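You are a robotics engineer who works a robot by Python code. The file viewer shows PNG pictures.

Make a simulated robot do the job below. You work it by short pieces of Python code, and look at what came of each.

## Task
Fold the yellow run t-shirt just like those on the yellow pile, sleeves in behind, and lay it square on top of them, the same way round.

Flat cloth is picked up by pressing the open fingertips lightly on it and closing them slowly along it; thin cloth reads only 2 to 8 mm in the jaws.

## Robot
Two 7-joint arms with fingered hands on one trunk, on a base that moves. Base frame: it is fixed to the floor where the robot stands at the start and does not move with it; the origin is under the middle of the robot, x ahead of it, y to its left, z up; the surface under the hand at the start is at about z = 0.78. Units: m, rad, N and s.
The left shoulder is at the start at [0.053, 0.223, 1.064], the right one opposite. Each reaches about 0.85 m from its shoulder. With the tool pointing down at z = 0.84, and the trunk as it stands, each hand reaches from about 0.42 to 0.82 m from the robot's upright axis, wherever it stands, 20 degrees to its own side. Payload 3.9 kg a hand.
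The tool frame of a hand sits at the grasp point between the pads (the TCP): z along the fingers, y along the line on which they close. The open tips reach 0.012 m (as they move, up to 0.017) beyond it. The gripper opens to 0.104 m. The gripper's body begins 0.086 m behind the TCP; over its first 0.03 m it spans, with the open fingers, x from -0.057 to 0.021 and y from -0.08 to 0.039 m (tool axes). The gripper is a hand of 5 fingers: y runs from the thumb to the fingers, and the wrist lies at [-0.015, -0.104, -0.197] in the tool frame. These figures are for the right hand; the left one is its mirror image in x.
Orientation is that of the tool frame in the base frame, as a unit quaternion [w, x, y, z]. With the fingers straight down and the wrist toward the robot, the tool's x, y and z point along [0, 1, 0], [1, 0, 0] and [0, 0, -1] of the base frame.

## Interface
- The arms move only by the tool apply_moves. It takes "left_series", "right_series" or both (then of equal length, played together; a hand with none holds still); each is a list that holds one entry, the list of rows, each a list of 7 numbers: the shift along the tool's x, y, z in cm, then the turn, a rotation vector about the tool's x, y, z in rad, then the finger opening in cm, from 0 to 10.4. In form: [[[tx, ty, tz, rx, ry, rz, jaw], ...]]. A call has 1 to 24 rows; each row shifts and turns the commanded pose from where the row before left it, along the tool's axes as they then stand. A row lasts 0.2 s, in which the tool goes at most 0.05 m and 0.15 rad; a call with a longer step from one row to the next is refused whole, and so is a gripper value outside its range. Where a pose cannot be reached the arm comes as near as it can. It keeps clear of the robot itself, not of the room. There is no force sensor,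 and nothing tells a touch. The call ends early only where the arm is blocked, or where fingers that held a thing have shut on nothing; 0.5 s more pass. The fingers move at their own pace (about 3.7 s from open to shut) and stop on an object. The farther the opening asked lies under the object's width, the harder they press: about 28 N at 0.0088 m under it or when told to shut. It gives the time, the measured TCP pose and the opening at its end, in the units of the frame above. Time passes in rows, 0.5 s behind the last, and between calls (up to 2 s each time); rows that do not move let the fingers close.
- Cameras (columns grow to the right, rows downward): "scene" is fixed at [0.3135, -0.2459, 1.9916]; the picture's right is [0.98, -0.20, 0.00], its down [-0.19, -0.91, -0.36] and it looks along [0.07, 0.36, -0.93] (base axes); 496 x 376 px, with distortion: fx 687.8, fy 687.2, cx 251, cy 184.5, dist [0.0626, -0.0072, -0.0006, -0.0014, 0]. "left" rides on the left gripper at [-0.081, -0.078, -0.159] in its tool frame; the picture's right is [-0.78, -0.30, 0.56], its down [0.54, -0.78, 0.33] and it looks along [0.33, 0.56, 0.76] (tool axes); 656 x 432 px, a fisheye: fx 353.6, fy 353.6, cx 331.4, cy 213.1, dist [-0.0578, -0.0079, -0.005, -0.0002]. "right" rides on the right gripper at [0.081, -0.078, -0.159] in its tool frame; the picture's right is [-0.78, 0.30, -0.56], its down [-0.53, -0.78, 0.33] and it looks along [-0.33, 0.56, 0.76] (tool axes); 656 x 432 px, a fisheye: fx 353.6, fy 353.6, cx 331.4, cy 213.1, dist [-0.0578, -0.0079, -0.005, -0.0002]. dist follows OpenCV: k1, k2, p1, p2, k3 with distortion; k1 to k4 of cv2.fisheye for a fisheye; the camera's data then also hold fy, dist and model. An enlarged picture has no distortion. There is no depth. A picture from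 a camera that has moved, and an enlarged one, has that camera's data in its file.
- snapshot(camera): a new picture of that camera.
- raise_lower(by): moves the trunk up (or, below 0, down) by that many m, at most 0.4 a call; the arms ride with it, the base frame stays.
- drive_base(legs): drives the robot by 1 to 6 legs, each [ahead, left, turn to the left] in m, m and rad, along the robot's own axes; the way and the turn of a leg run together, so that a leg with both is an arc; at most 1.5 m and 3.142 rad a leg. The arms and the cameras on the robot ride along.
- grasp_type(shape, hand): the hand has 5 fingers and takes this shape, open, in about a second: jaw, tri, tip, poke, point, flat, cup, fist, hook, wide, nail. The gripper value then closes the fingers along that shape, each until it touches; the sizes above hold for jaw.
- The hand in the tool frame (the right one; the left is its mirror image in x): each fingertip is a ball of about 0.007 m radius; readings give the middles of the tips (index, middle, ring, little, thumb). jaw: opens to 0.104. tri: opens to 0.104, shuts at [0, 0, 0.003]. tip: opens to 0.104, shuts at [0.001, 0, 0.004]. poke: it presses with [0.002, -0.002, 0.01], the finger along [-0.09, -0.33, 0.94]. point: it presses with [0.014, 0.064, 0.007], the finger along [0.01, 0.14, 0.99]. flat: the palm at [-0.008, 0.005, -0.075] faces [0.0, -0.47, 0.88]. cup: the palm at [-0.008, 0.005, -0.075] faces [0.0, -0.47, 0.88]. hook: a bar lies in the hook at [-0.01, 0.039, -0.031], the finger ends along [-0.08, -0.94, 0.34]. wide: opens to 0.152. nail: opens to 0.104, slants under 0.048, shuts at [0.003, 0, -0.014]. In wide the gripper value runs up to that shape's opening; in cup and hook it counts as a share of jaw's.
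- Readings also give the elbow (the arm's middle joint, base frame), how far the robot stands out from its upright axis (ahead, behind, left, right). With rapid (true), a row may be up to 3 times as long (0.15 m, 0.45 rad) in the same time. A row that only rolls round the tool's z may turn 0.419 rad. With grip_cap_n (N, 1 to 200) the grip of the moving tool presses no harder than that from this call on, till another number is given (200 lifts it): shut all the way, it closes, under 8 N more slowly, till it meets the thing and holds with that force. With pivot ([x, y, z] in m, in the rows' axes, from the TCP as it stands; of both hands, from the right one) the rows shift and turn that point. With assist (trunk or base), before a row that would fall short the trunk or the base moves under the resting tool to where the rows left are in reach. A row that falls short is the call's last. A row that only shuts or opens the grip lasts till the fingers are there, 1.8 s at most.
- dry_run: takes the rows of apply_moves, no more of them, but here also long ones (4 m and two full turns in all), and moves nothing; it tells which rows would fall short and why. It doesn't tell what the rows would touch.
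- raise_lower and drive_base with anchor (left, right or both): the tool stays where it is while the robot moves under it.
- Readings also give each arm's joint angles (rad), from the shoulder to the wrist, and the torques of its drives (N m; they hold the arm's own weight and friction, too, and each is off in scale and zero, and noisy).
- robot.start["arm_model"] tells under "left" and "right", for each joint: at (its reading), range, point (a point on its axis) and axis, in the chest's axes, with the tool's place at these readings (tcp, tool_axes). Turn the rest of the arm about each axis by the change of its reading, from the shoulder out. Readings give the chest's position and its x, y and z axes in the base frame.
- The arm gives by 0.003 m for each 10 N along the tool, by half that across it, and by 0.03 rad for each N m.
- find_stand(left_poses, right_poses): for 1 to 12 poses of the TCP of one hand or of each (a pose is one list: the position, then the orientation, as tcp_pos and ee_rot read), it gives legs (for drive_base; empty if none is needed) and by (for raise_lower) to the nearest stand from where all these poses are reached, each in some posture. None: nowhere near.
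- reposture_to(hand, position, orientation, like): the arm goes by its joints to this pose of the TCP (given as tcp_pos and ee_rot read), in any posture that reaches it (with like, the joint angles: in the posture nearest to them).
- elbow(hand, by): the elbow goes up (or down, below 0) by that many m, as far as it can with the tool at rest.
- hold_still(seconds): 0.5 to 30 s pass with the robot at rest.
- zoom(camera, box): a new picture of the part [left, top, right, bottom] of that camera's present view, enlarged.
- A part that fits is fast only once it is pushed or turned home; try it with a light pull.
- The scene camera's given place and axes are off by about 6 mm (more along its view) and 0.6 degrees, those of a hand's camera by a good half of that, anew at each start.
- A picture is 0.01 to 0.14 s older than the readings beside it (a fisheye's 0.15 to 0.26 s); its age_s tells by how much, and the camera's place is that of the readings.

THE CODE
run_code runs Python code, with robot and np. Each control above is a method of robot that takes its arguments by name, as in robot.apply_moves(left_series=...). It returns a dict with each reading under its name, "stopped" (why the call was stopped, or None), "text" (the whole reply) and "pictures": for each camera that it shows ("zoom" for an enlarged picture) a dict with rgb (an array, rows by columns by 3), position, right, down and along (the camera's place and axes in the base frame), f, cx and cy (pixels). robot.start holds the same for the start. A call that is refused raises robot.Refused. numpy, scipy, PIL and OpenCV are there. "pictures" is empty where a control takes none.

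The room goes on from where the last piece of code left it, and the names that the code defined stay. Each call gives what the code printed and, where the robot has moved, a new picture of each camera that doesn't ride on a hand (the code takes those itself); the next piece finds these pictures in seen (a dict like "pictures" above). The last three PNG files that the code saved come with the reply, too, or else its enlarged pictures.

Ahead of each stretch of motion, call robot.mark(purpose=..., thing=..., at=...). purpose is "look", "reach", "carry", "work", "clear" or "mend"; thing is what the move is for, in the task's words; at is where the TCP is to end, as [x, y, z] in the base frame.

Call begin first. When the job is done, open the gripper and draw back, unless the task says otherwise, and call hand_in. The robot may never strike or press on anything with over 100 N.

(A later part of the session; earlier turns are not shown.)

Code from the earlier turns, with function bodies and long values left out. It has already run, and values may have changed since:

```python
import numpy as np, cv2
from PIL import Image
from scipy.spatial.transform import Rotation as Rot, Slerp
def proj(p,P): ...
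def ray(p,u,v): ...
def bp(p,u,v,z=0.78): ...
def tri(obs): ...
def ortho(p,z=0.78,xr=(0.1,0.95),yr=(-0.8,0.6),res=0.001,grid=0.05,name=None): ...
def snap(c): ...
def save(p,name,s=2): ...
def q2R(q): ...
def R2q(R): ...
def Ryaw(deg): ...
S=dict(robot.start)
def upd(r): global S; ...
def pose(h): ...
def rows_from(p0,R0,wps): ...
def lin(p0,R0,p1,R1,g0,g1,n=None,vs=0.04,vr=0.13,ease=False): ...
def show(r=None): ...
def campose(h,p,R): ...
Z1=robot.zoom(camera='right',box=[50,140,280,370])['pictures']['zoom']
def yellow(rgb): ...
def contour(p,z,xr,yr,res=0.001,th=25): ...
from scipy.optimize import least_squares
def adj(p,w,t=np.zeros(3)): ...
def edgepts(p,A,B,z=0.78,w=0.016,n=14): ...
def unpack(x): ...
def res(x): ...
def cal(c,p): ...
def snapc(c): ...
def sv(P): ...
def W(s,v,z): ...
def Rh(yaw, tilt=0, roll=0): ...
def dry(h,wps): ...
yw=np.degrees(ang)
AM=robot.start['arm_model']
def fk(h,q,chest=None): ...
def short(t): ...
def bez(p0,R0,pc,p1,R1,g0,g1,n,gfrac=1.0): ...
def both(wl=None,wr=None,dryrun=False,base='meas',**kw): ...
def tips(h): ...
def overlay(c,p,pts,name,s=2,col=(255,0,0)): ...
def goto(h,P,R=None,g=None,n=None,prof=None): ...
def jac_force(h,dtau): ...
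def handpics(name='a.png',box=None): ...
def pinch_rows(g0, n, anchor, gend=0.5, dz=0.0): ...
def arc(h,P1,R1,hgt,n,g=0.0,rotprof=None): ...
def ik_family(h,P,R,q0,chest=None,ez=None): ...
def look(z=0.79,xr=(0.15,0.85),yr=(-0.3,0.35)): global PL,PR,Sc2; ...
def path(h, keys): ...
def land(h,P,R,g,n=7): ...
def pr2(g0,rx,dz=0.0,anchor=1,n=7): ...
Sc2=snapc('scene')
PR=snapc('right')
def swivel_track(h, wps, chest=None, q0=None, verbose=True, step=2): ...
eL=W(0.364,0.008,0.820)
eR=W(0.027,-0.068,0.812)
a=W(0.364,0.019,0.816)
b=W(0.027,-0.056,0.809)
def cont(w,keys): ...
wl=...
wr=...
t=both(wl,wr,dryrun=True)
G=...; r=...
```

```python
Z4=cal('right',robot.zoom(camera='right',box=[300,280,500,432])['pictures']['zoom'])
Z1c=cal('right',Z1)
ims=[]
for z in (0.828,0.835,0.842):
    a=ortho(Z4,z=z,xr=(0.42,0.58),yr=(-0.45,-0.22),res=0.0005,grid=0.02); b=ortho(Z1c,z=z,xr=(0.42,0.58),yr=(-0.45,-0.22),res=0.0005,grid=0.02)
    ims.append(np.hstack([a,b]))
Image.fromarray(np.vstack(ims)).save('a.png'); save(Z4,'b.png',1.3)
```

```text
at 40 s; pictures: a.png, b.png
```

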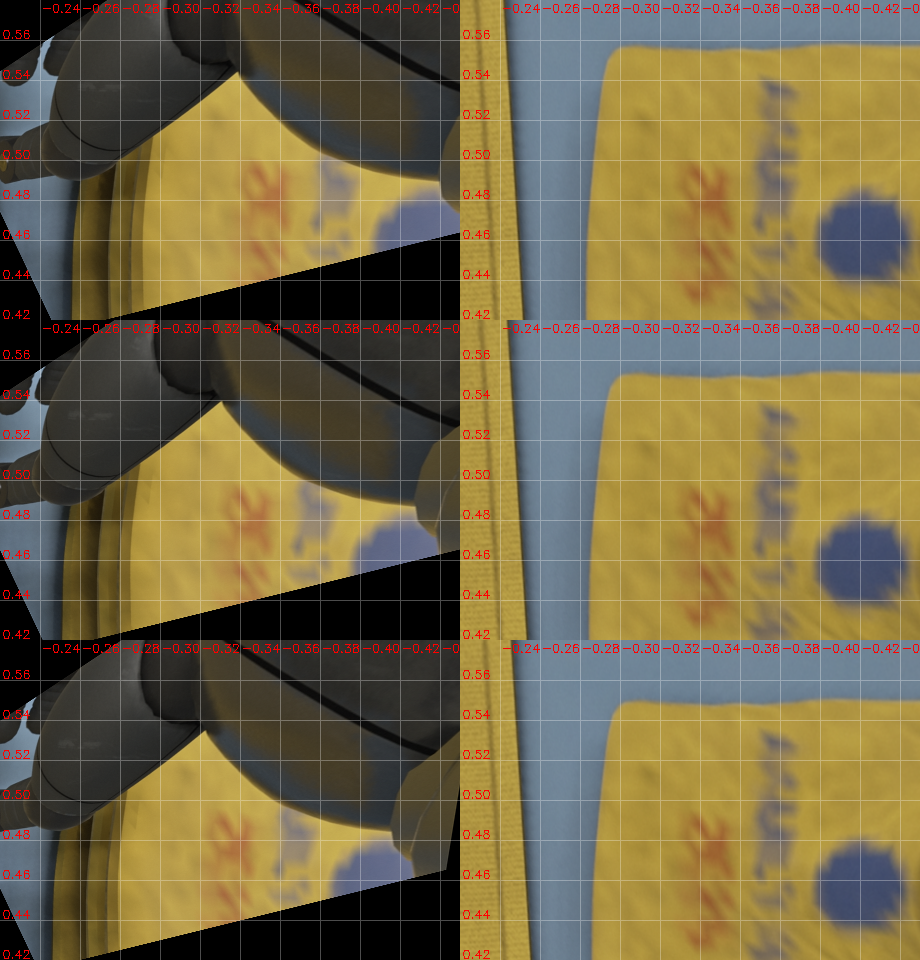

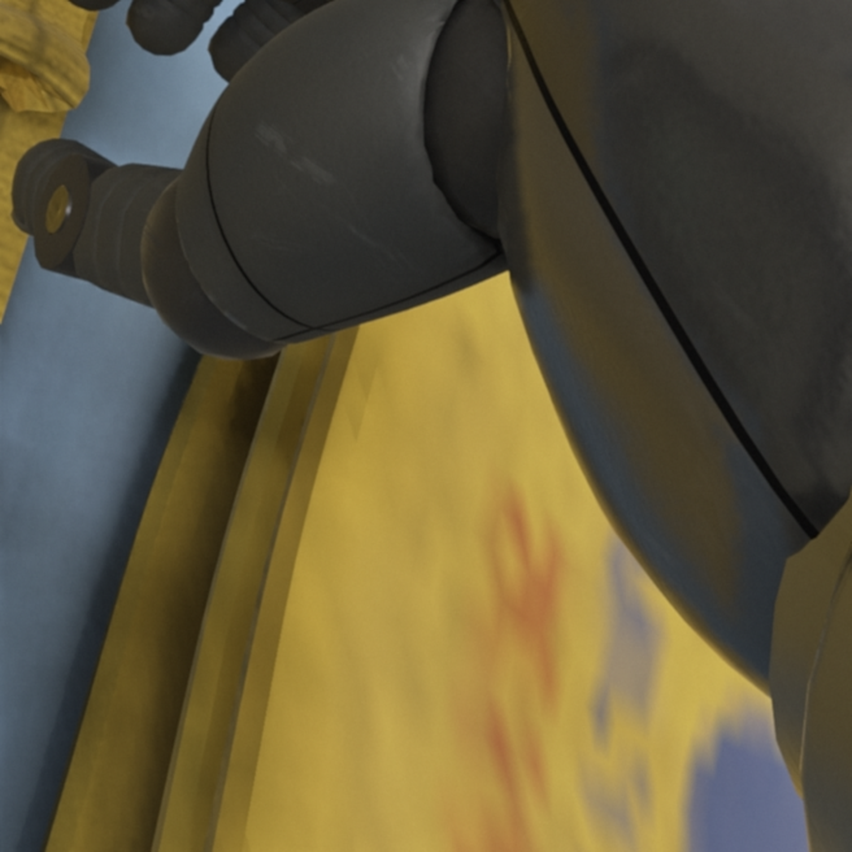

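```python
def chest_at(bx,by,hd=0.0,dz=0.0):
    Rz=Rot.from_euler('z',hd); return (np.array([bx,by,0])+Rz.apply([0.016,0,1.071+dz]), Rz.apply(np.array(robot.start['chest axes'])))
def track(h,wps,chs,q0,label=''):
    lo,hi=np.array(AM[h]['range']).T; q=np.array(q0,float); out=[]
    for k,wp in enumerate(wps):
        ch=chs[k] if isinstance(chs,list) else chs
        P,R=wp[0],wp[1]; qp=q.copy()
        def f(x):
            p,Rr,pts=fk(h,x,ch); return np.r_[(p-P)*10,(Rr.inv()*R).as_rotvec(),0.01*(x-qp)]
        s=least_squares(f,qp,method='lm'); q=s.x; pts=fk(h,q,ch)[2]; m=np.minimum(q-lo,hi-q)
        out.append((q.copy(),pts,m,np.linalg.norm(s.fun[:6])))
    k=int(np.argmin([o[2].min() for o in out]))
    print(label,h,'end q',np.round(q,2),'elb',np.round(pts[3],2),'| min margin',round(out[k][2].min(),2),'j',out[k][2].argmin()+1,'at',k,'min elb z',round(min(o[1][3][2] for o in out),3),'err',round(max(o[3] for o in out),3))
    return out
def seq(keys,n=5):
    w=[]
    for a,b in zip(keys[:-1],keys[1:]): w+=lin(a[0],a[1],b[0],b[1],0,0,n=n)
    return w
def study(bx,by,hd,yl=-90,yr=90):
    print('--- stand',bx,by,hd)
    b0=np.array(S['robot x, y, heading']); chs=[chest_at(*(b0+(np.array([bx,by,hd])-b0)*s)) for s in np.linspace(0.2,1,5)]; ch=chs[-1]
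    for h,x0,x1,yaw,sg in (('left',0.425,0.373,yl,-1),('right',0.585,0.533,yr,1)):
        o=track(h,[pose(h)]*5,chs,S[h+'_joint angles'],'drive')
        k=[pose(h),((x0,-0.21,0.83),Rh(yaw+3)),((x0,-0.21,0.797),Rh(yaw+3))]
        o=track(h,seq(k),ch,o[-1][0],'to hem')
        k=[k[-1],((x0,-0.28,0.92),Rh(yaw)),((x1,-0.48,0.86),Rh(yaw-1))]
        o=track(h,seq(k),ch,o[-1][0],'hem on pile')
        k=[k[-1],((x1,-0.28,0.92),Rh(yaw)),((x1+0.01,-0.07,0.80),Rh(yaw))]
        o=track(h,seq(k),ch,o[-1][0],'to shoulder')
        k=[k[-1],((x1,-0.28,1.0),Rh(yaw,15*sg)),((x1,-0.47,0.88),Rh(yaw,30*sg)),((x1,-0.55,0.87),Rh(yaw,0))]
        o=track(h,seq(k),ch,o[-1][0],'fold')
study(-0.03,-0.30,0)
study(-0.03,-0.33,0.2)
```

```text
--- stand -0.03 -0.3 0
drive left end q [ 1.41  1.14 -1.21  1.47  1.21 -0.98  0.36] elb [0.17 0.21 1.02] | min margin 0.89 j 2 at 0 min elb z 1.013 err 0.0
to hem left end q [ 1.33  0.77 -1.28  1.82  1.65 -1.1  -0.59] elb [0.25 0.14 0.98] | min margin 0.67 j 4 at 3 min elb z 0.976 err 0.0
hem on pile left end q [ 1.54  0.05 -1.39  1.58  1.46 -1.09 -0.11] elb [ 0.35 -0.08  1.01] | min margin 0.46 j 2 at 9 min elb z 0.985 err 0.0
to shoulder left end q [ 1.24  1.17 -1.2   1.91  1.89 -1.16 -0.98] elb [0.16 0.22 1.  ] | min margin 0.49 j 4 at 6 min elb z 1.003 err 0.0
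fold left end q [ 1.6  -0.16 -1.43  1.34  1.48 -1.06 -0.1 ] elb [ 0.34 -0.15  1.03] | min margin 0.14 j 2 at 9 min elb z 1.01 err 0.0
drive right end q [ 1.32  0.01 -1.18  1.55 -2.68  1.68 -1.98] elb [ 0.33 -0.51  0.95] | min margin 0.19 j 5 at 4 min elb z 0.945 err 0.0
to hem right end q [ 1.46 -0.17 -0.91  0.45 -1.73  1.33 -4.3 ] elb [ 0.34 -0.45  0.99] | min margin -1.3 j 7 at 9 min elb z 0.948 err 0.0
hem on pile right end q [ 1.26  0.58 -0.73  1.3  -1.57  1.63 -4.12] elb [ 0.28 -0.69  0.95] | min margin -1.22 j 7 at 0 min elb z 0.952 err 0.0
to shoulder right end q [ 1.54 -0.53 -0.92  0.13 -1.76  1.11 -4.23] elb [ 0.3  -0.34  1.03] | min margin -1.22 j 7 at 9 min elb z 0.956 err 0.046
fold right end q [ 1.25  0.64 -0.63  1.21 -1.56  1.75 -4.27] elb [ 0.27 -0.71  0.96] | min margin -1.33 j 7 at 9 min elb z 0.907 err 0.0
--- stand -0.03 -0.33 0.2
drive left end q [ 1.47  0.8  -1.19  1.18  1.24 -1.    0.15] elb [0.17 0.16 1.01] | min margin 0.83 j 2 at 0 min elb z 1.012 err 0.0
to hem left end q [ 1.33  0.54 -1.25  1.63  1.67 -1.21 -0.75] elb [0.21 0.1  0.96] | min margin 0.75 j 6 at 4 min elb z 0.961 err 0.0
hem on pile left end q [ 1.52 -0.11 -1.37  1.47  1.51 -1.14 -0.28] elb [ 0.3  -0.09  1.  ] | min margin 0.3 j 2 at 9 min elb z 0.972 err 0.0
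to shoulder left end q [ 1.26  0.88 -1.15  1.7   1.85 -1.33 -1.07] elb [0.13 0.17 0.97] | min margin 0.41 j 2 at 0 min elb z 0.974 err 0.0
fold left end q [ 1.57 -0.32 -1.4   1.25  1.53 -1.1  -0.26] elb [ 0.3  -0.16  1.02] | min margin -0.01 j 2 at 9 min elb z 0.989 err 0.0
drive right end q [ 1.3   0.17 -1.13  1.66 -2.69  1.78 -1.89] elb [ 0.37 -0.51  0.94] | min margin 0.17 j 5 at 4 min elb z 0.94 err 0.0
to hem right end q [ 1.35  0.14 -0.93  0.87 -1.74  1.32 -4.04] elb [ 0.38 -0.51  0.96] | min margin -1.04 j 7 at 9 min elb z 0.942 err 0.0
hem on pile right end q [ 1.13  0.86 -0.68  1.53 -1.48  1.53 -3.99] elb [ 0.3  -0.74  0.95] | min margin -0.99 j 7 at 0 min elb z 0.955 err 0.0
to shoulder right end q [ 1.43 -0.21 -0.99  0.58 -1.82  1.16 -3.91] elb [ 0.35 -0.4   0.99] | min margin -0.91 j 7 at 9 min elb z 0.955 err 0.0
fold right end q [ 1.05  0.92 -0.5   1.47 -1.47  1.67 -4.13] elb [ 0.29 -0.75  0.95] | min margin -1.24 j 7 at 9 min elb z 0.899 err 0.0
at 40 s; pictures: none, as the robot has not moved
```

```python
def study2(bx,by,hd,qr,yl=-90,yr=90,ys=15):
    print('--- stand',bx,by,hd)
    ch=chest_at(bx,by,hd)
    for h,x0,x1,yaw,sg,q0 in (('left',0.425,0.373,yl,-1,[1.33,0.77,-1.28,1.82,1.65,-1.1,-0.59]),('right',0.585,0.533,yr,1,qr)):
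        k=[((x0,-0.21,0.83),Rh(yaw+3)),((x0,-0.21,0.797),Rh(yaw+3))]
        o=track(h,seq(k,2),ch,q0,'to hem')
        k=[k[-1],((x0,-0.28,0.92),Rh(yaw)),((x1,-0.48,0.86),Rh(yaw-1))]
        o=track(h,seq(k),ch,o[-1][0],'hem on pile')
        k=[k[-1],((x1,-0.28,0.92),Rh(yaw)),((x1+0.015,-0.075,0.80),Rh(yaw-sg*ys))]
        o=track(h,seq(k),ch,o[-1][0],'to shoulder')
        k=[k[-1],((x1,-0.28,1.0),Rh(yaw,15*sg)),((x1,-0.47,0.88),Rh(yaw,30*sg)),((x1,-0.54,0.87),Rh(yaw,0))]
        o=track(h,seq(k),ch,o[-1][0],'fold')
study2(-0.01,-0.27,0,[1.4,0.1,-1.1,1.0,1.41,-1.33,-1.16])
study2(-0.01,-0.27,0,[1.4,0.1,-1.1,1.0,-1.73,1.33,1.98])
study2(-0.01,-0.24,0,[1.4,0.1,-1.1,1.0,1.41,-1.33,-1.16])
```

```text
--- stand -0.01 -0.27 0
to hem left end q [ 1.33  0.73 -1.3   1.89  1.57 -1.07 -0.47] elb [0.28 0.16 0.97] | min margin 0.61 j 4 at 0 min elb z 0.973 err 0.0
hem on pile left end q [ 1.55 -0.03 -1.41  1.56  1.41 -1.09 -0.04] elb [ 0.37 -0.08  1.01] | min margin 0.37 j 2 at 9 min elb z 0.982 err 0.0
to shoulder left end q [ 1.25  1.2  -1.26  2.1   1.67 -0.97 -0.53] elb [0.17 0.25 1.01] | min margin 0.37 j 4 at 7 min elb z 1.005 err 0.0
fold left end q [ 1.62 -0.21 -1.45  1.34  1.46 -1.04 -0.04] elb [ 0.36 -0.14  1.04] | min margin 0.05 j 2 at 9 min elb z 1.013 err 0.0
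to hem right end q [ 1.39  0.03 -1.03  0.81  1.5  -1.33 -1.  ] elb [ 0.36 -0.48  0.97] | min margin 0.43 j 2 at 1 min elb z 0.968 err 0.0
hem on pile right end q [ 1.27  0.72 -0.83  1.38  1.7  -1.57 -0.99] elb [ 0.28 -0.7   0.97] | min margin 0.44 j 6 at 9 min elb z 0.966 err 0.0
to shoulder right end q [ 1.38 -0.19 -1.14  0.88  1.24 -1.1  -0.4 ] elb [ 0.35 -0.42  0.97] | min margin 0.22 j 2 at 9 min elb z 0.968 err 0.0
fold right end q [ 1.24  0.75 -0.7   1.3   1.68 -1.71 -1.12] elb [ 0.27 -0.71  0.96] | min margin 0.3 j 6 at 14 min elb z 0.915 err 0.0
--- stand -0.01 -0.27 0
to hem left end q [ 1.33  0.73 -1.3   1.89  1.57 -1.07 -0.47] elb [0.28 0.16 0.97] | min margin 0.61 j 4 at 0 min elb z 0.973 err 0.0
hem on pile left end q [ 1.55 -0.03 -1.41  1.56  1.41 -1.09 -0.04] elb [ 0.37 -0.08  1.01] | min margin 0.37 j 2 at 9 min elb z 0.982 err 0.0
to shoulder left end q [ 1.25  1.2  -1.26  2.1   1.67 -0.97 -0.53] elb [0.17 0.25 1.01] | min margin 0.37 j 4 at 7 min elb z 1.005 err 0.0
fold left end q [ 1.62 -0.21 -1.45  1.34  1.46 -1.04 -0.04] elb [ 0.36 -0.14  1.04] | min margin 0.05 j 2 at 9 min elb z 1.013 err 0.0
to hem right end q [ 1.39  0.03 -1.03  0.81 -1.64  1.33  2.14] elb [ 0.36 -0.48  0.97] | min margin 0.43 j 2 at 1 min elb z 0.968 err 0.0
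hem on pile right end q [ 1.27  0.72 -0.83  1.38 -1.44  1.57  2.15] elb [ 0.28 -0.7   0.97] | min margin 0.44 j 6 at 9 min elb z 0.966 err 0.0
to shoulder right end q [ 1.38 -0.19 -1.15  0.88 -1.9   1.1   2.74] elb [ 0.35 -0.42  0.97] | min margin 0.22 j 2 at 9 min elb z 0.968 err 0.0
fold right end q [ 1.24  0.75 -0.7   1.3  -1.46  1.71  2.02] elb [ 0.27 -0.71  0.96] | min margin 0.27 j 7 at 0 min elb z 0.915 err 0.0
--- stand -0.01 -0.24 0
to hem left end q [ 1.34  0.65 -1.32  1.87  1.53 -1.07 -0.4 ] elb [0.3  0.16 0.97] | min margin 0.63 j 4 at 0 min elb z 0.97 err 0.0
hem on pile left end q [ 1.55 -0.12 -1.41  1.45  1.41 -1.08 -0.05] elb [ 0.36 -0.08  1.01] | min margin 0.28 j 2 at 9 min elb z 0.98 err 0.0
to shoulder left end q [ 1.27  1.12 -1.27  2.12  1.59 -0.97 -0.41] elb [0.19 0.27 1.  ] | min margin 0.37 j 4 at 8 min elb z 0.998 err 0.0
fold left end q [ 1.62 -0.31 -1.45  1.21  1.48 -1.03 -0.08] elb [ 0.35 -0.14  1.04] | min margin -0.06 j 2 at 9 min elb z 1.008 err 0.0
to hem right end q [ 1.37  0.1  -1.02  0.89  1.51 -1.35 -1.  ] elb [ 0.35 -0.48  0.96] | min margin 0.51 j 2 at 1 min elb z 0.963 err 0.0
hem on pile right end q [ 1.27  0.76 -0.82  1.35  1.73 -1.59 -1.06] elb [ 0.27 -0.68  0.97] | min margin 0.41 j 6 at 9 min elb z 0.97 err 0.0
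to shoulder right end q [ 1.36 -0.09 -1.14  1.    1.24 -1.13 -0.38] elb [ 0.35 -0.42  0.96] | min margin 0.31 j 2 at 9 min elb z 0.958 err 0.0
fold right end q [ 1.25  0.79 -0.69  1.24  1.7  -1.74 -1.19] elb [ 0.26 -0.69  0.97] | min margin 0.27 j 6 at 14 min elb z 0.923 err 0.0
at 40 s; pictures: none, as the robot has not moved
```

```python
sh=np.array([-0.152,0.28,0])
print(short(dry('left',[(np.array(P)+sh,R) for P,R in [((0.425,-0.21,0.95),Rh(-87)),((0.425,-0.21,0.797),Rh(-87))]])))
tR=np.array([0.46,-0.20,0.945])
q,e,el,m=ik_family('right',tR,Rh(93),np.array([1.5,0.5,-1.0,1.0,1.5,-1.5,-1.0]),ez=1.03); print(np.round(q,2),e,el,m)
robot.mark(purpose='reach',thing='hem of the yellow run t-shirt',at=[float(x) for x in tR])
r=both(None,goto('right',[0.49,-0.205,0.945],Rh(12),g=3.6,prof=[0.2,0.55,0.85,1.0])); G['right']=3.6; show(r)
try:
    r=upd(robot.reposture_to(hand='right',position=[float(x) for x in tR],orientation=R2q(Rh(93)),like=[float(x) for x in q])); show(r); print(r['text'][:300])
except robot.Refused as ex: print('refused',ex)
look()
```

```text
every row is in reach
[ 1.55  0.38 -0.66  0.79  1.47 -1.85 -1.23] 4.0445305418663766e-08 [ 0.20054343 -0.33372817  1.03000001] 0.16078308925688845
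t 40.8 stopped None
left [0.5812 0.1239 0.8499] [0.019 0.709 0.705 0.015] w 0.022 q [1.564, 0.288, -1.302, 0.935, 0.899, -1.096, 0.693] tau [18.82, -0.3, 5.67, 1.74, -0.53, 0.59, 0.01] elb [0.207, 0.299, 1.022]
right [ 0.4895 -0.2053  0.9448] [0.003 0.63  0.777 0.   ] w 0.0324 q [1.471, 0.613, -0.901, 1.44, -2.162, 1.463, -2.721] tau [18.92, -0.52, 7.39, 1.53, -0.21, -0.62, 0.02] elb [0.164, -0.397, 1.01]
base [-0.1624, 0.0008, 0.004] chest [-0.145, -0.0008, 1.0711] trunk [-0.189, 0.203]
t 47.9 stopped None
left [0.5812 0.1239 0.85  ] [0.019 0.709 0.705 0.015] w 0.022 q [1.566, 0.29, -1.302, 0.939, 0.899, -1.098, 0.695] tau [18.85, 0.08, 5.51, 1.71, -0.49, 0.67, -0.02] elb [0.207, 0.299, 1.022]
right [ 0.4606 -0.2     0.9445] [-0.002 -0.024  1.     0.   ] w 0.0324 q [1.548, 0.386, -0.653, 0.799, 1.47, -1.854, -1.213] tau [20.89, -0.67, 4.97, 3.55, 0.83, 0.2, -0.04] elb [0.199, -0.334, 1.029]
base [-0.1624, 0.0008, 0.004] chest [-0.1446, -0.0007, 1.0708] trunk [-0.189, 0.203]
time: 47.9
left_tcp_pos: [0.5812, 0.1239, 0.85]
left_ee_rot: [0.019, 0.709, 0.705, 0.015]
left_grip_width: 0.022
left_shape: jaw
left_fingertips: [[-0.0061, 0.0181, 0.0038], [0.0114, 0.0192, 0.0033], [0.0268, 0.0189, 0.0003], [0.0424, 0.0221, -0.0122], [-0.0002, -0.0202, 0.0032]]
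left_joint angles:
at 48 s; pictures: scene, a.png, b.png, c.png
```

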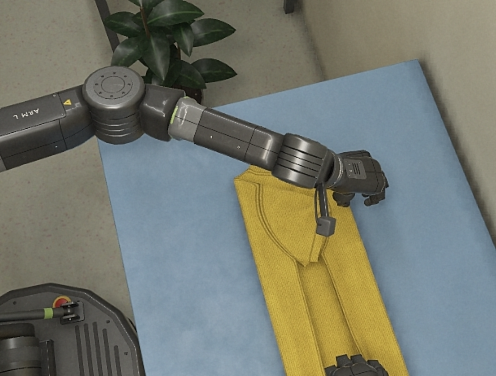

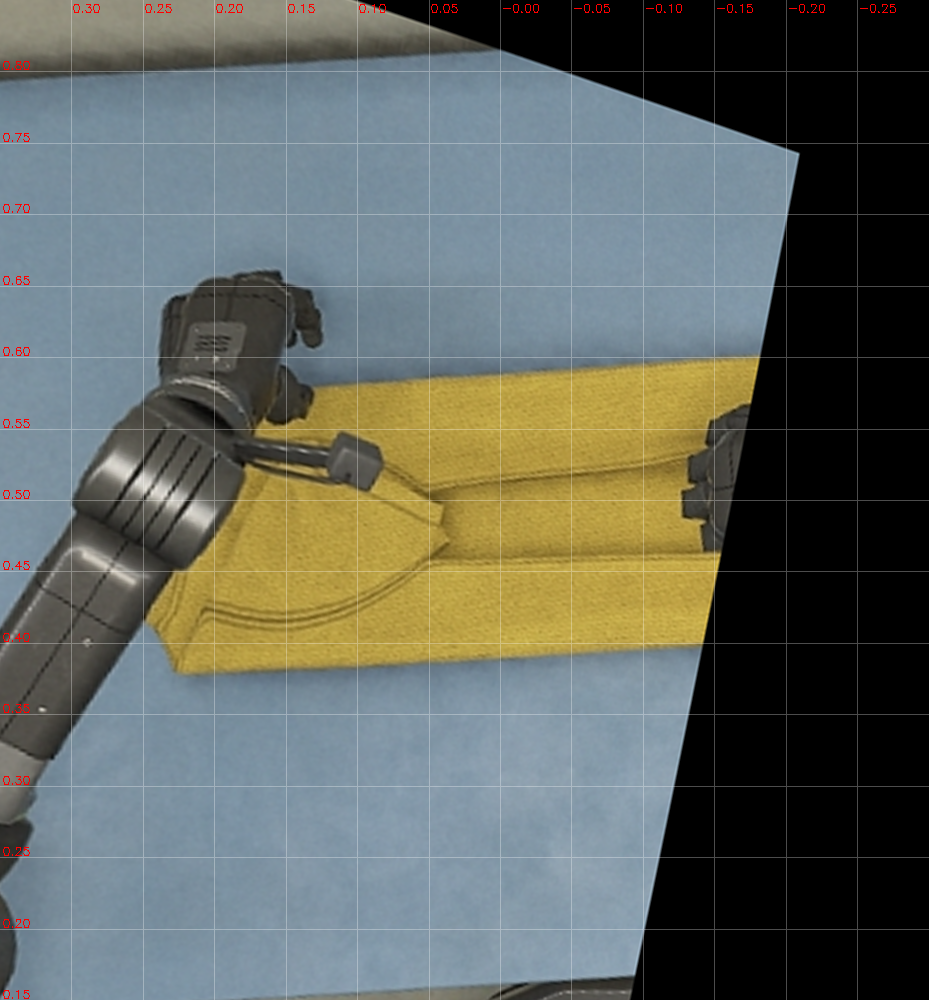

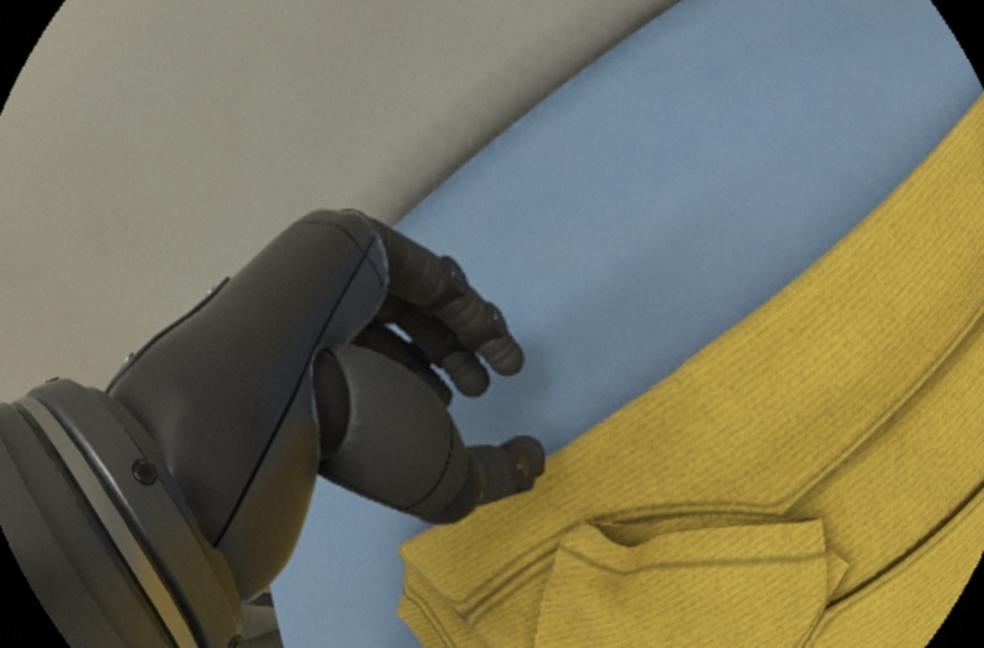

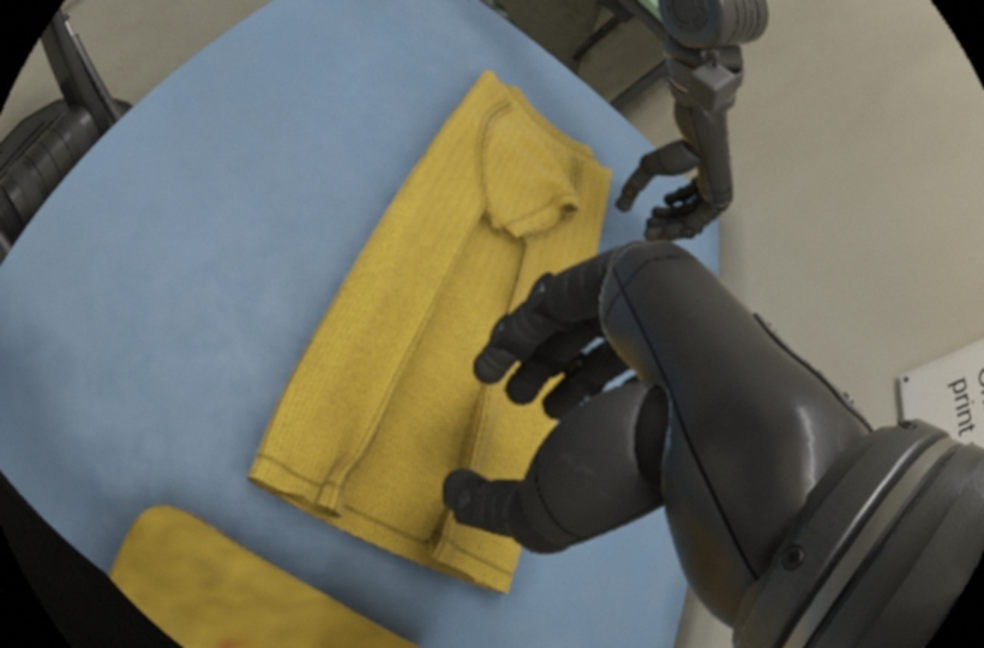

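```python
PRh=PR
ortho(PRh,z=0.788,xr=(0.33,0.66),yr=(-0.33,0.0),res=0.0004,grid=0.02,name='d.png')
robot.mark(purpose='reach',thing='hem of the yellow run t-shirt',at=[float(x) for x in pose('right')[0]])
r=upd(robot.drive_base(legs=[[0.151,-0.281,-0.004]],anchor='both')); show(r)
Sc2=snapc('scene'); PL=snapc('left'); PR=snapc('right'); Image.fromarray(np.hstack([PL['rgb'],PR['rgb']])).save('b.png')
Zh=cal('right',robot.zoom(camera='right',box=[150,250,360,420])['pictures']['zoom']); save(Zh,'c.png',1.4)
ortho(Zh,z=0.788,xr=(0.36,0.64),yr=(-0.31,-0.10),res=0.0003,grid=0.02,name='d.png')
```

```text
t 55.3 stopped None
left [0.5802 0.1235 0.8498] [0.017 0.708 0.706 0.017] w 0.022 q [1.414, 1.185, -1.236, 1.607, 1.162, -0.99, 0.471] tau [12.36, 2.92, 7.77, 0.69, -0.42, 0.69, 0.01] elb [0.178, 0.234, 1.03]
right [ 0.4621 -0.2009  0.9453] [-0.002 -0.03   1.    -0.001] w 0.0324 q [1.351, 0.061, -0.77, 1.51, 1.342, -1.674, -0.403] tau [17.01, -3.68, 6.66, 2.55, 0.23, 0.79, 0.04] elb [0.358, -0.513, 0.961]
base [-0.0089, -0.2838, 0.011] chest [0.0078, -0.2846, 1.071] trunk [-0.188, 0.203]
at 55 s; pictures: scene, b.png, c.png, d.png
```

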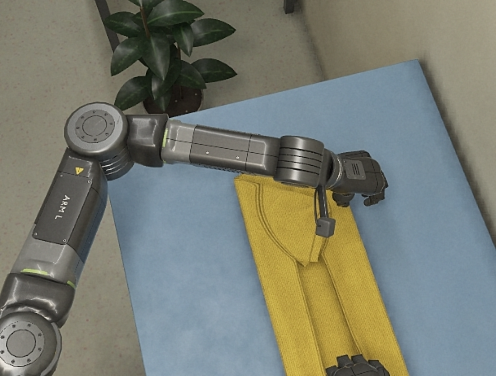

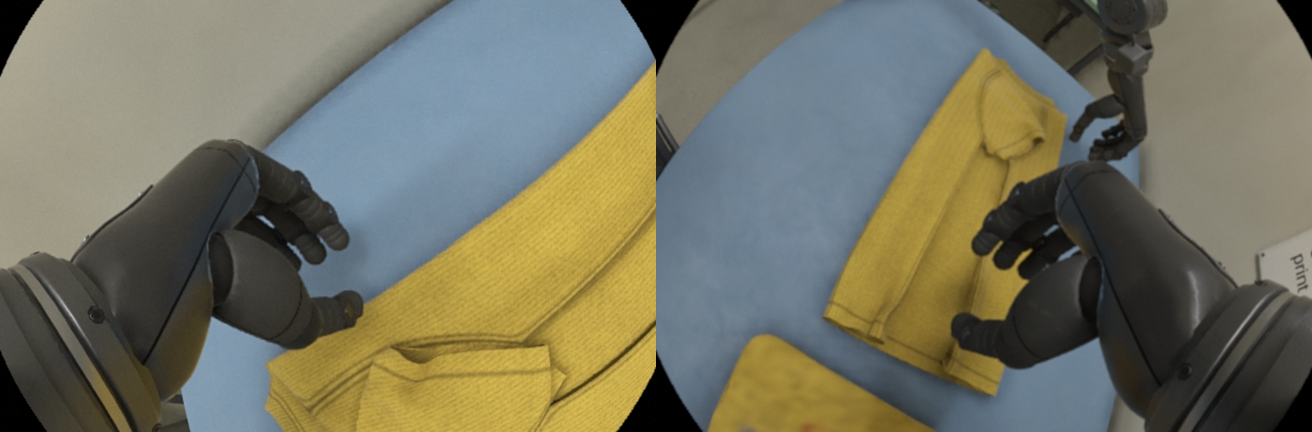

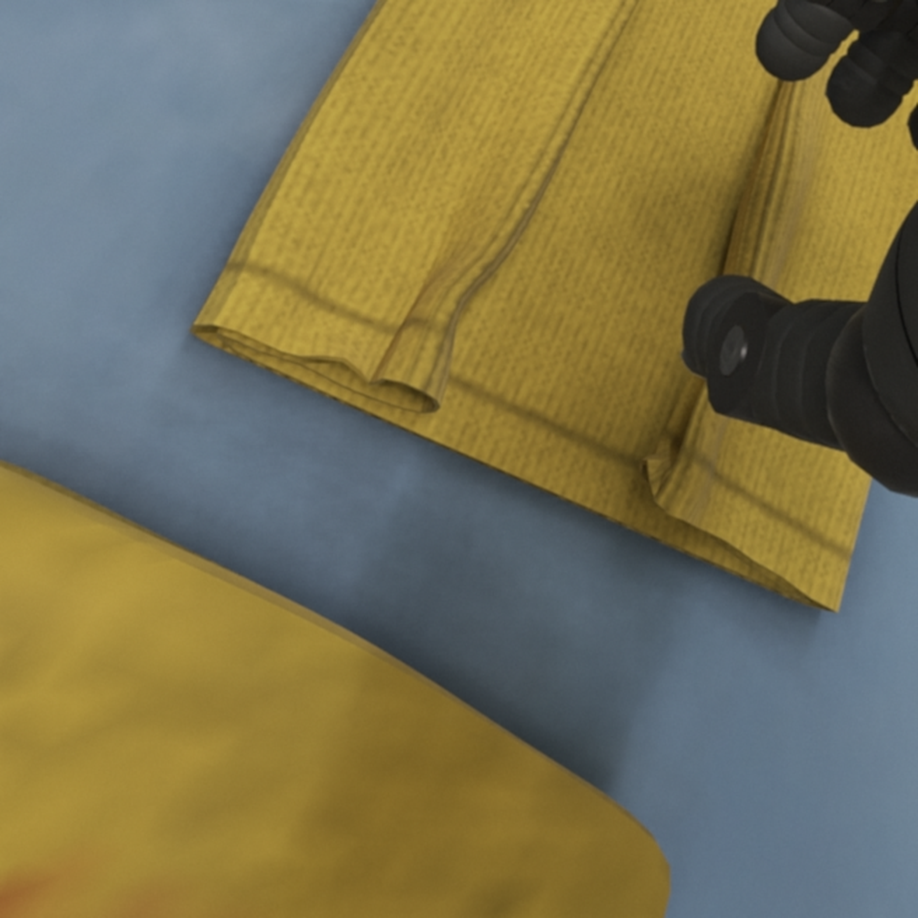

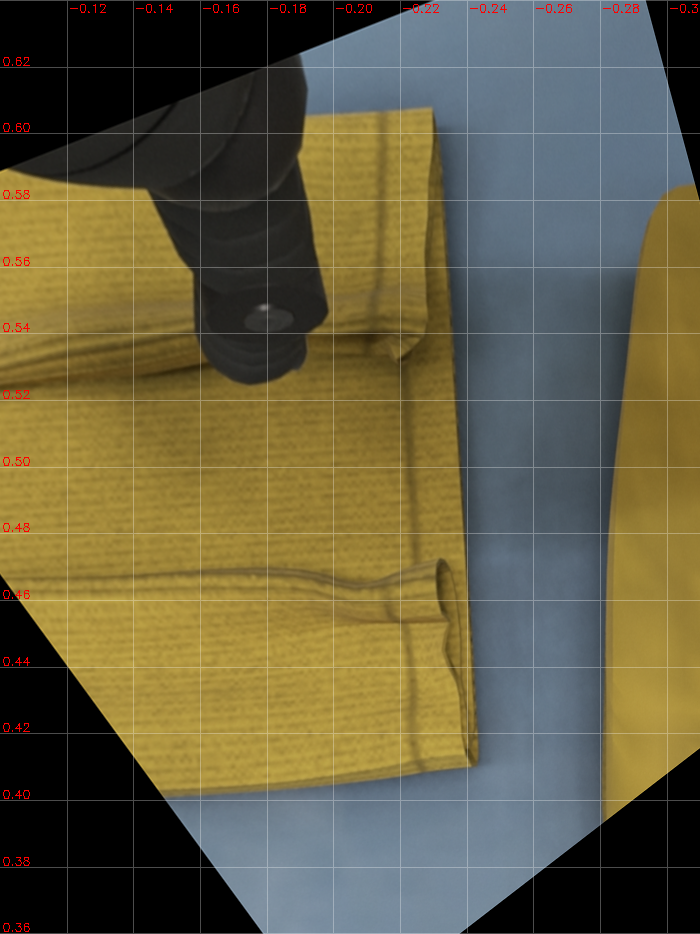

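```python
tL=np.array([0.428,-0.211,0.825]); tR=np.array([0.586,-0.201,0.825])
pl,Rl=pose('left'); pr,Rr=pose('right')
wl=bez(pl,Rl,[0.44,-0.16,0.93],tL,Rh(-86.5),2.2,3.4,16,0.3)
wr=bez(pr,Rr,[0.586,-0.2,0.94],tR,Rh(93.5),3.4,3.4,16)
wr=[wr[min(15,int(round((i+1)*1.25))-1)] for i in range(16)]
t=both(wl,wr,dryrun=True); print(t)
swivel_track('left',wl,step=4); swivel_track('right',wr,step=4);
```

```text
every row is in reach
left fingertips at the last pose, as now bent (base frame): [[0.423, -0.232, 0.821], [0.44, -0.231, 0.821], [0.456, -0.23, 0.825], [0.472, -0.232, 0.837], [0.427, -0.192, 0.822]]
right fingertips at the last pose, as now bent (base frame): [[0.578, -0.178, 0.821], [0.596, -0.177, 0.821], [0.612, -0.176, 0.825], [0.627, -0.173, 0.837], [0.588, -0.228, 0.822]]
left 3 [ 1.43  1.2  -1.22  1.76  1.3  -1.    0.28] elb [0.174 0.238 1.033] wr [0.444 0.103 1.06 ] margin 0.76 j 4
left 7 [ 1.46  1.13 -1.21  1.92  1.5  -1.06  0.01] elb [0.196 0.227 1.031] wr [0.426 0.035 1.078] margin 0.59 j 4
left 11 [ 1.46  0.92 -1.23  1.98  1.61 -1.11 -0.23] elb [0.249 0.189 1.016] wr [ 0.424 -0.053  1.069] margin 0.54 j 4
left 15 [ 1.39  0.76 -1.29  1.91  1.64 -1.11 -0.47] elb [0.281 0.152 0.989] wr [ 0.437 -0.106  1.022] margin 0.61 j 4
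right 3 [ 1.4   0.02 -0.77  1.26  1.34 -1.63 -0.58] elb [ 0.363 -0.499  0.979] wr [ 0.535 -0.304  1.134] margin 0.37 j 6
right 7 [ 1.44 -0.05 -0.79  0.91  1.32 -1.54 -0.85] elb [ 0.364 -0.475  0.989] wr [ 0.594 -0.304  1.087] margin 0.35 j 2
right 11 [ 1.38 -0.07 -0.81  0.79  1.29 -1.45 -0.97] elb [ 0.358 -0.467  0.971] wr [ 0.607 -0.304  1.028] margin 0.33 j 2
right 15 [ 1.37 -0.07 -0.81  0.78  1.29 -1.44 -0.98] elb [ 0.357 -0.467  0.968] wr [ 0.607 -0.304  1.022] margin 0.33 j 2
at 55 s; pictures: scene
```

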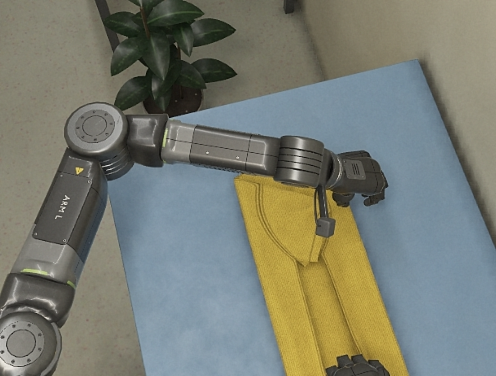

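```python
wr=bez(pr,Rr,[0.586,-0.2,0.94],tR,Rh(93.5),3.4,3.4,13); wr+= [wr[-1]]*3
robot.mark(purpose='reach',thing='hem of the yellow run t-shirt',at=[float(x) for x in tL])
r=both(wl,wr); show(r); G={'left':3.4,'right':3.4}
ims=[]
for h in G:
    p=snapc(h); T=tips(h); D=T[[0,1,2,4]].copy(); D[:,2]=0.787; print(h,np.round(T,4).tolist())
    Image.fromarray(overlay(h,p,D,None)).save(f'{h}.png')
```

```text
t 59.8 stopped None
left [ 0.4281 -0.2122  0.8247] [ 0.002  1.     0.031 -0.001] w 0.0317 q [1.377, 0.763, -1.274, 1.918, 1.63, -1.114, -0.457] tau [13.3, 1.16, 7.37, 1.55, 0.31, 0.71, -0.03] elb [0.28, 0.151, 0.987]
right [ 0.586  -0.2021  0.8249] [-0.002 -0.03   1.    -0.001] w 0.0324 q [1.428, -0.023, -0.995, 0.801, 1.47, -1.367, -0.953] tau [19.12, -2.25, 5.77, 3.39, 0.67, 0.4, -0.01] elb [0.363, -0.483, 0.982]
base [-0.009, -0.2837, 0.011] chest [0.0084, -0.2855, 1.0708] trunk [-0.188, 0.203]
left [[0.4238, -0.2361, 0.8209], [0.4406, -0.2352, 0.821], [0.4561, -0.2355, 0.8237], [0.4728, -0.2353, 0.8364], [0.4262, -0.188, 0.822]]
right [[0.5786, -0.179, 0.8203], [0.5957, -0.1777, 0.8209], [0.6117, -0.1765, 0.825], [0.6271, -0.1727, 0.8361], [0.5876, -0.2279, 0.8224]]
at 60 s; pictures: scene, left.png, right.png
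```

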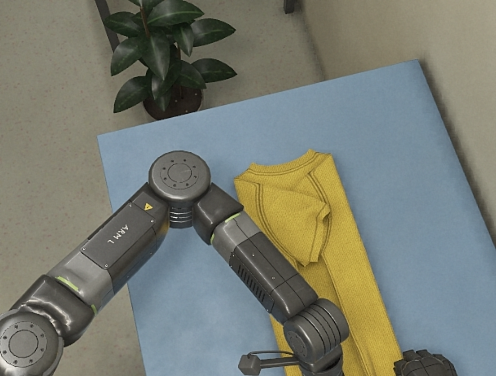

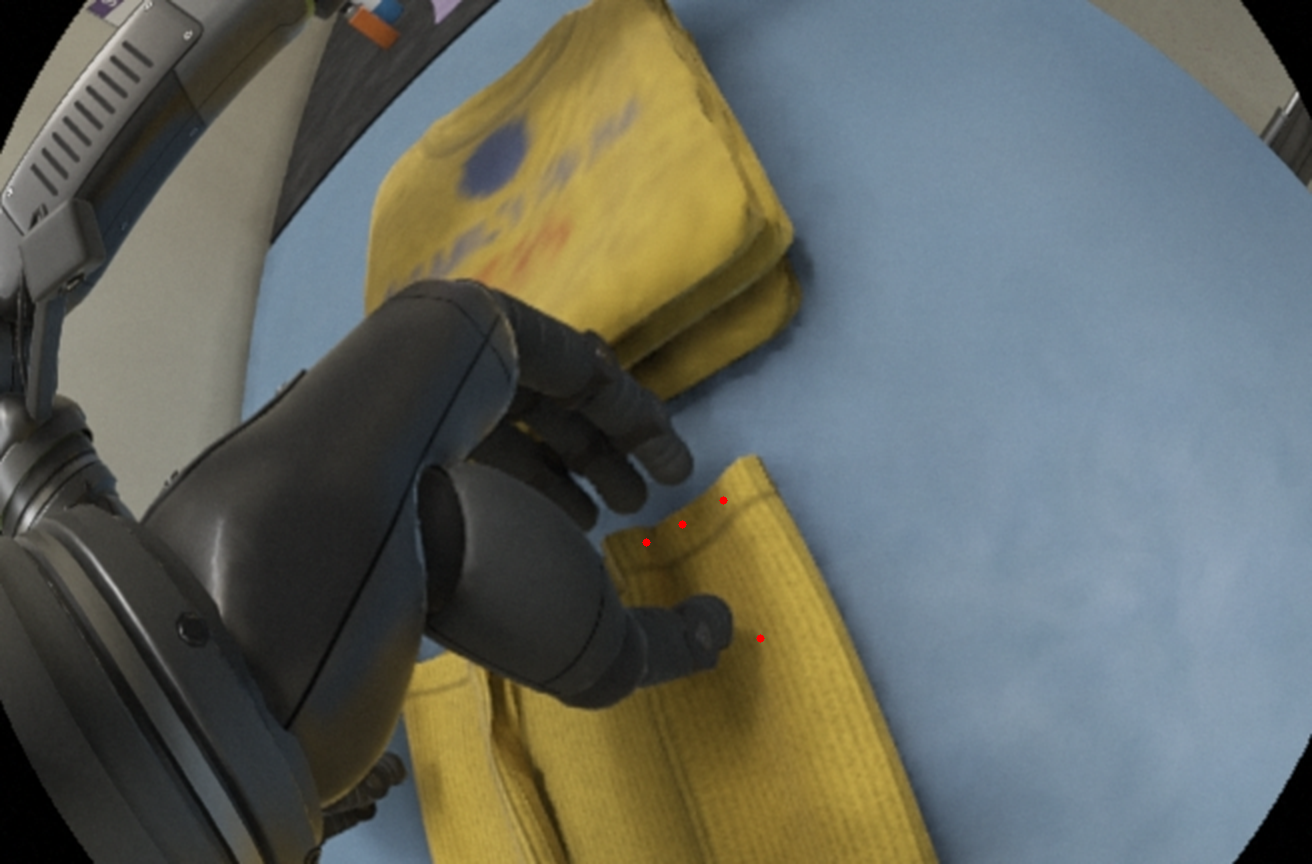

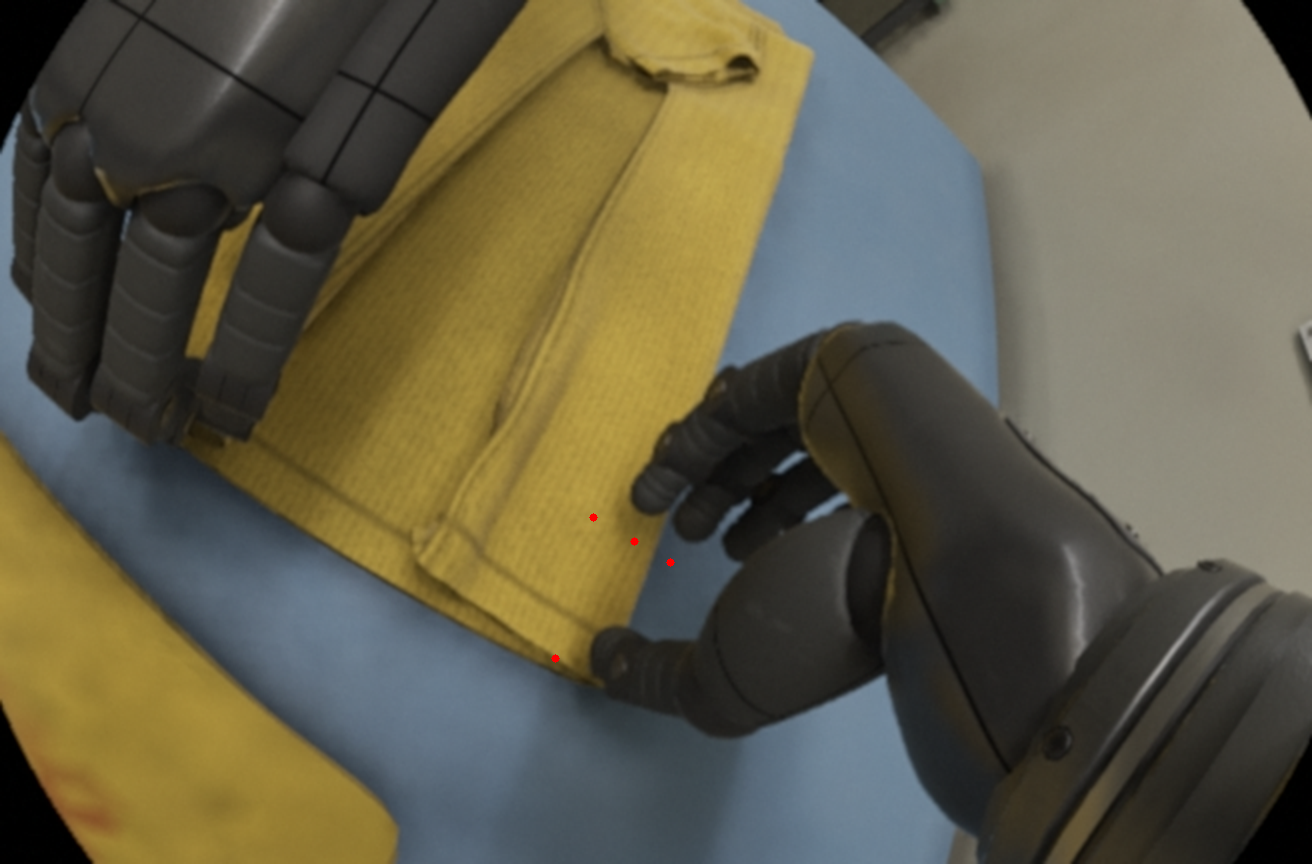

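```python
tL=np.array([0.427,-0.2095,0.7925]); tR=np.array([0.587,-0.1985,0.7925])
prof=[0.3,0.6,0.8,0.92,1.0]
tau0={h:np.array(S[h+'_joint torques']) for h in G}
robot.mark(purpose='reach',thing='hem of the yellow run t-shirt',at=[float(x) for x in tL])
r=both(goto('left',tL,Rh(-86.5,1),prof=prof),goto('right',tR,Rh(93.5,2.5),prof=prof)); show(r)
for h in G: print(h,np.round(tips(h),4).tolist(),jac_force(h,np.array(S[h+'_joint torques'])-tau0[h])[1])
handpics()
```

```text
t 61.3 stopped None
left [ 0.4273 -0.2102  0.7953] [0.009 0.999 0.031 0.004] w 0.0328 q [1.33, 0.778, -1.314, 1.906, 1.602, -1.04, -0.508] tau [11.02, 1.6, 4.89, 1.17, -0.02, 0.01, -0.06] elb [0.272, 0.154, 0.977]
right [ 0.587  -0.1995  0.7959] [ 0.003 -0.03   0.999  0.022] w 0.0346 q [1.367, -0.021, -0.977, 0.782, 1.47, -1.307, -1.019] tau [16.71, -3.89, 4.17, 2.61, 0.39, 0.4, -0.15] elb [0.357, -0.484, 0.963]
base [-0.009, -0.2838, 0.011] chest [0.0071, -0.2859, 1.0708] trunk [-0.188, 0.203]
left [[0.423, -0.2342, 0.7918], [0.4399, -0.2332, 0.792], [0.4553, -0.2335, 0.795], [0.4719, -0.2332, 0.8078], [0.4257, -0.1851, 0.792]] [ 0.7833811  -0.5257256   5.77920573]
right [[0.5796, -0.1762, 0.7923], [0.5968, -0.1749, 0.7931], [0.6127, -0.174, 0.7975], [0.628, -0.1706, 0.8088], [0.5886, -0.2242, 0.7915]] [-0.61436605 -3.53021869  5.40891288]
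at 61 s; pictures: scene, a.png
```

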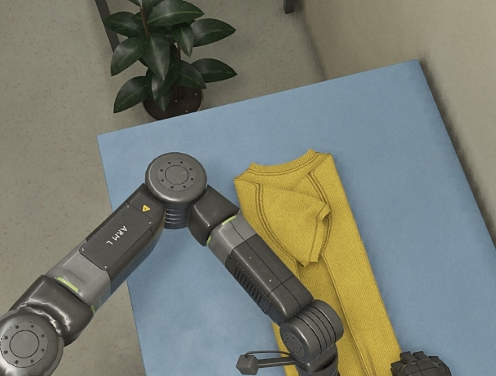

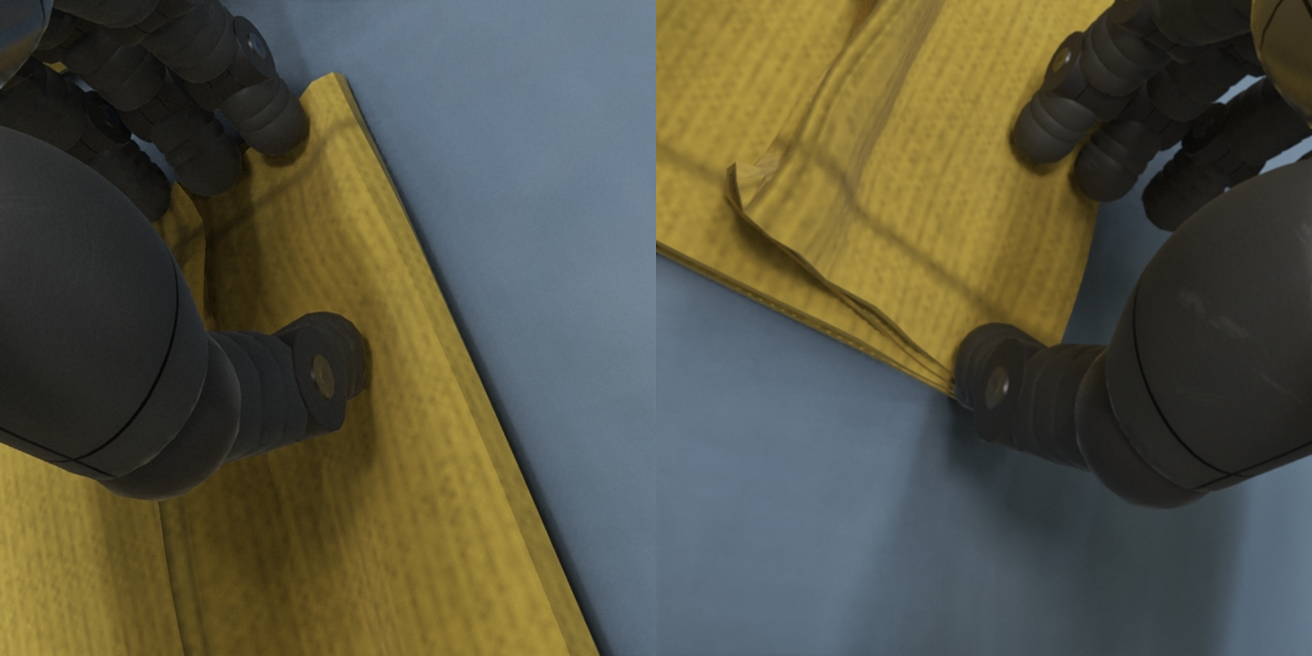

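```python
robot.mark(purpose='work',thing='pinch the hem of the yellow run t-shirt',at=[float(a) for a in pose('left')[0]+[0,0.0145,0]])
r=upd(robot.apply_moves(left_series=[pinch_rows(3.4,7,-1,dz=-0.02)],right_series=[pinch_rows(3.4,7,1,dz=0.06)])); show(r)
G={'left':0.,'right':0.}
for h in G: print(h,S[h+'_fingertips'],jac_force(h,np.array(S[h+'_joint torques'])-tau0[h])[1])
handpics('a.png')
PL=snapc('left'); PR=snapc('right'); Image.fromarray(np.hstack([PL['rgb'],PR['rgb']])).save('b.png')
```

```text
t 64.0 stopped None
left [ 0.4257 -0.1952  0.7949] [0.009 0.999 0.031 0.003] w 0.0054 q [1.319, 0.819, -1.304, 1.915, 1.628, -1.044, -0.545] tau [10.8, 1.85, 4.87, 0.8, -0.34, 0.08, -0.11] elb [0.263, 0.164, 0.978]
right [ 0.5862 -0.1844  0.7949] [ 0.002 -0.03   0.999  0.024] w 0.0061 q [1.442, -0.028, -1.182, 0.733, 1.669, -1.213, -1.026] tau [17.65, -3.27, 4.71, 1.76, 0.26, 0.43, -0.08] elb [0.363, -0.48, 0.984]
base [-0.009, -0.2837, 0.011] chest [0.007, -0.2857, 1.0709] trunk [-0.188, 0.203]
left [[-0.0013, 0.0127, 0.0035], [0.012, 0.009, 0.0037], [0.0278, 0.0047, 0.0006], [0.043, 0.0079, -0.0119], [0.0019, -0.0013, -0.0012]] [-0.16376605 -0.6426061   6.77785273]
right [[0.0011, 0.012, 0.0038], [-0.0108, 0.0111, 0.0038], [-0.0274, 0.0038, 0.0008], [-0.0431, 0.0059, -0.0123], [-0.0017, -0.0025, -0.0006]] [-2.70553134 -2.86810223  4.77615101]
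at 64 s; pictures: scene, a.png, b.png
```

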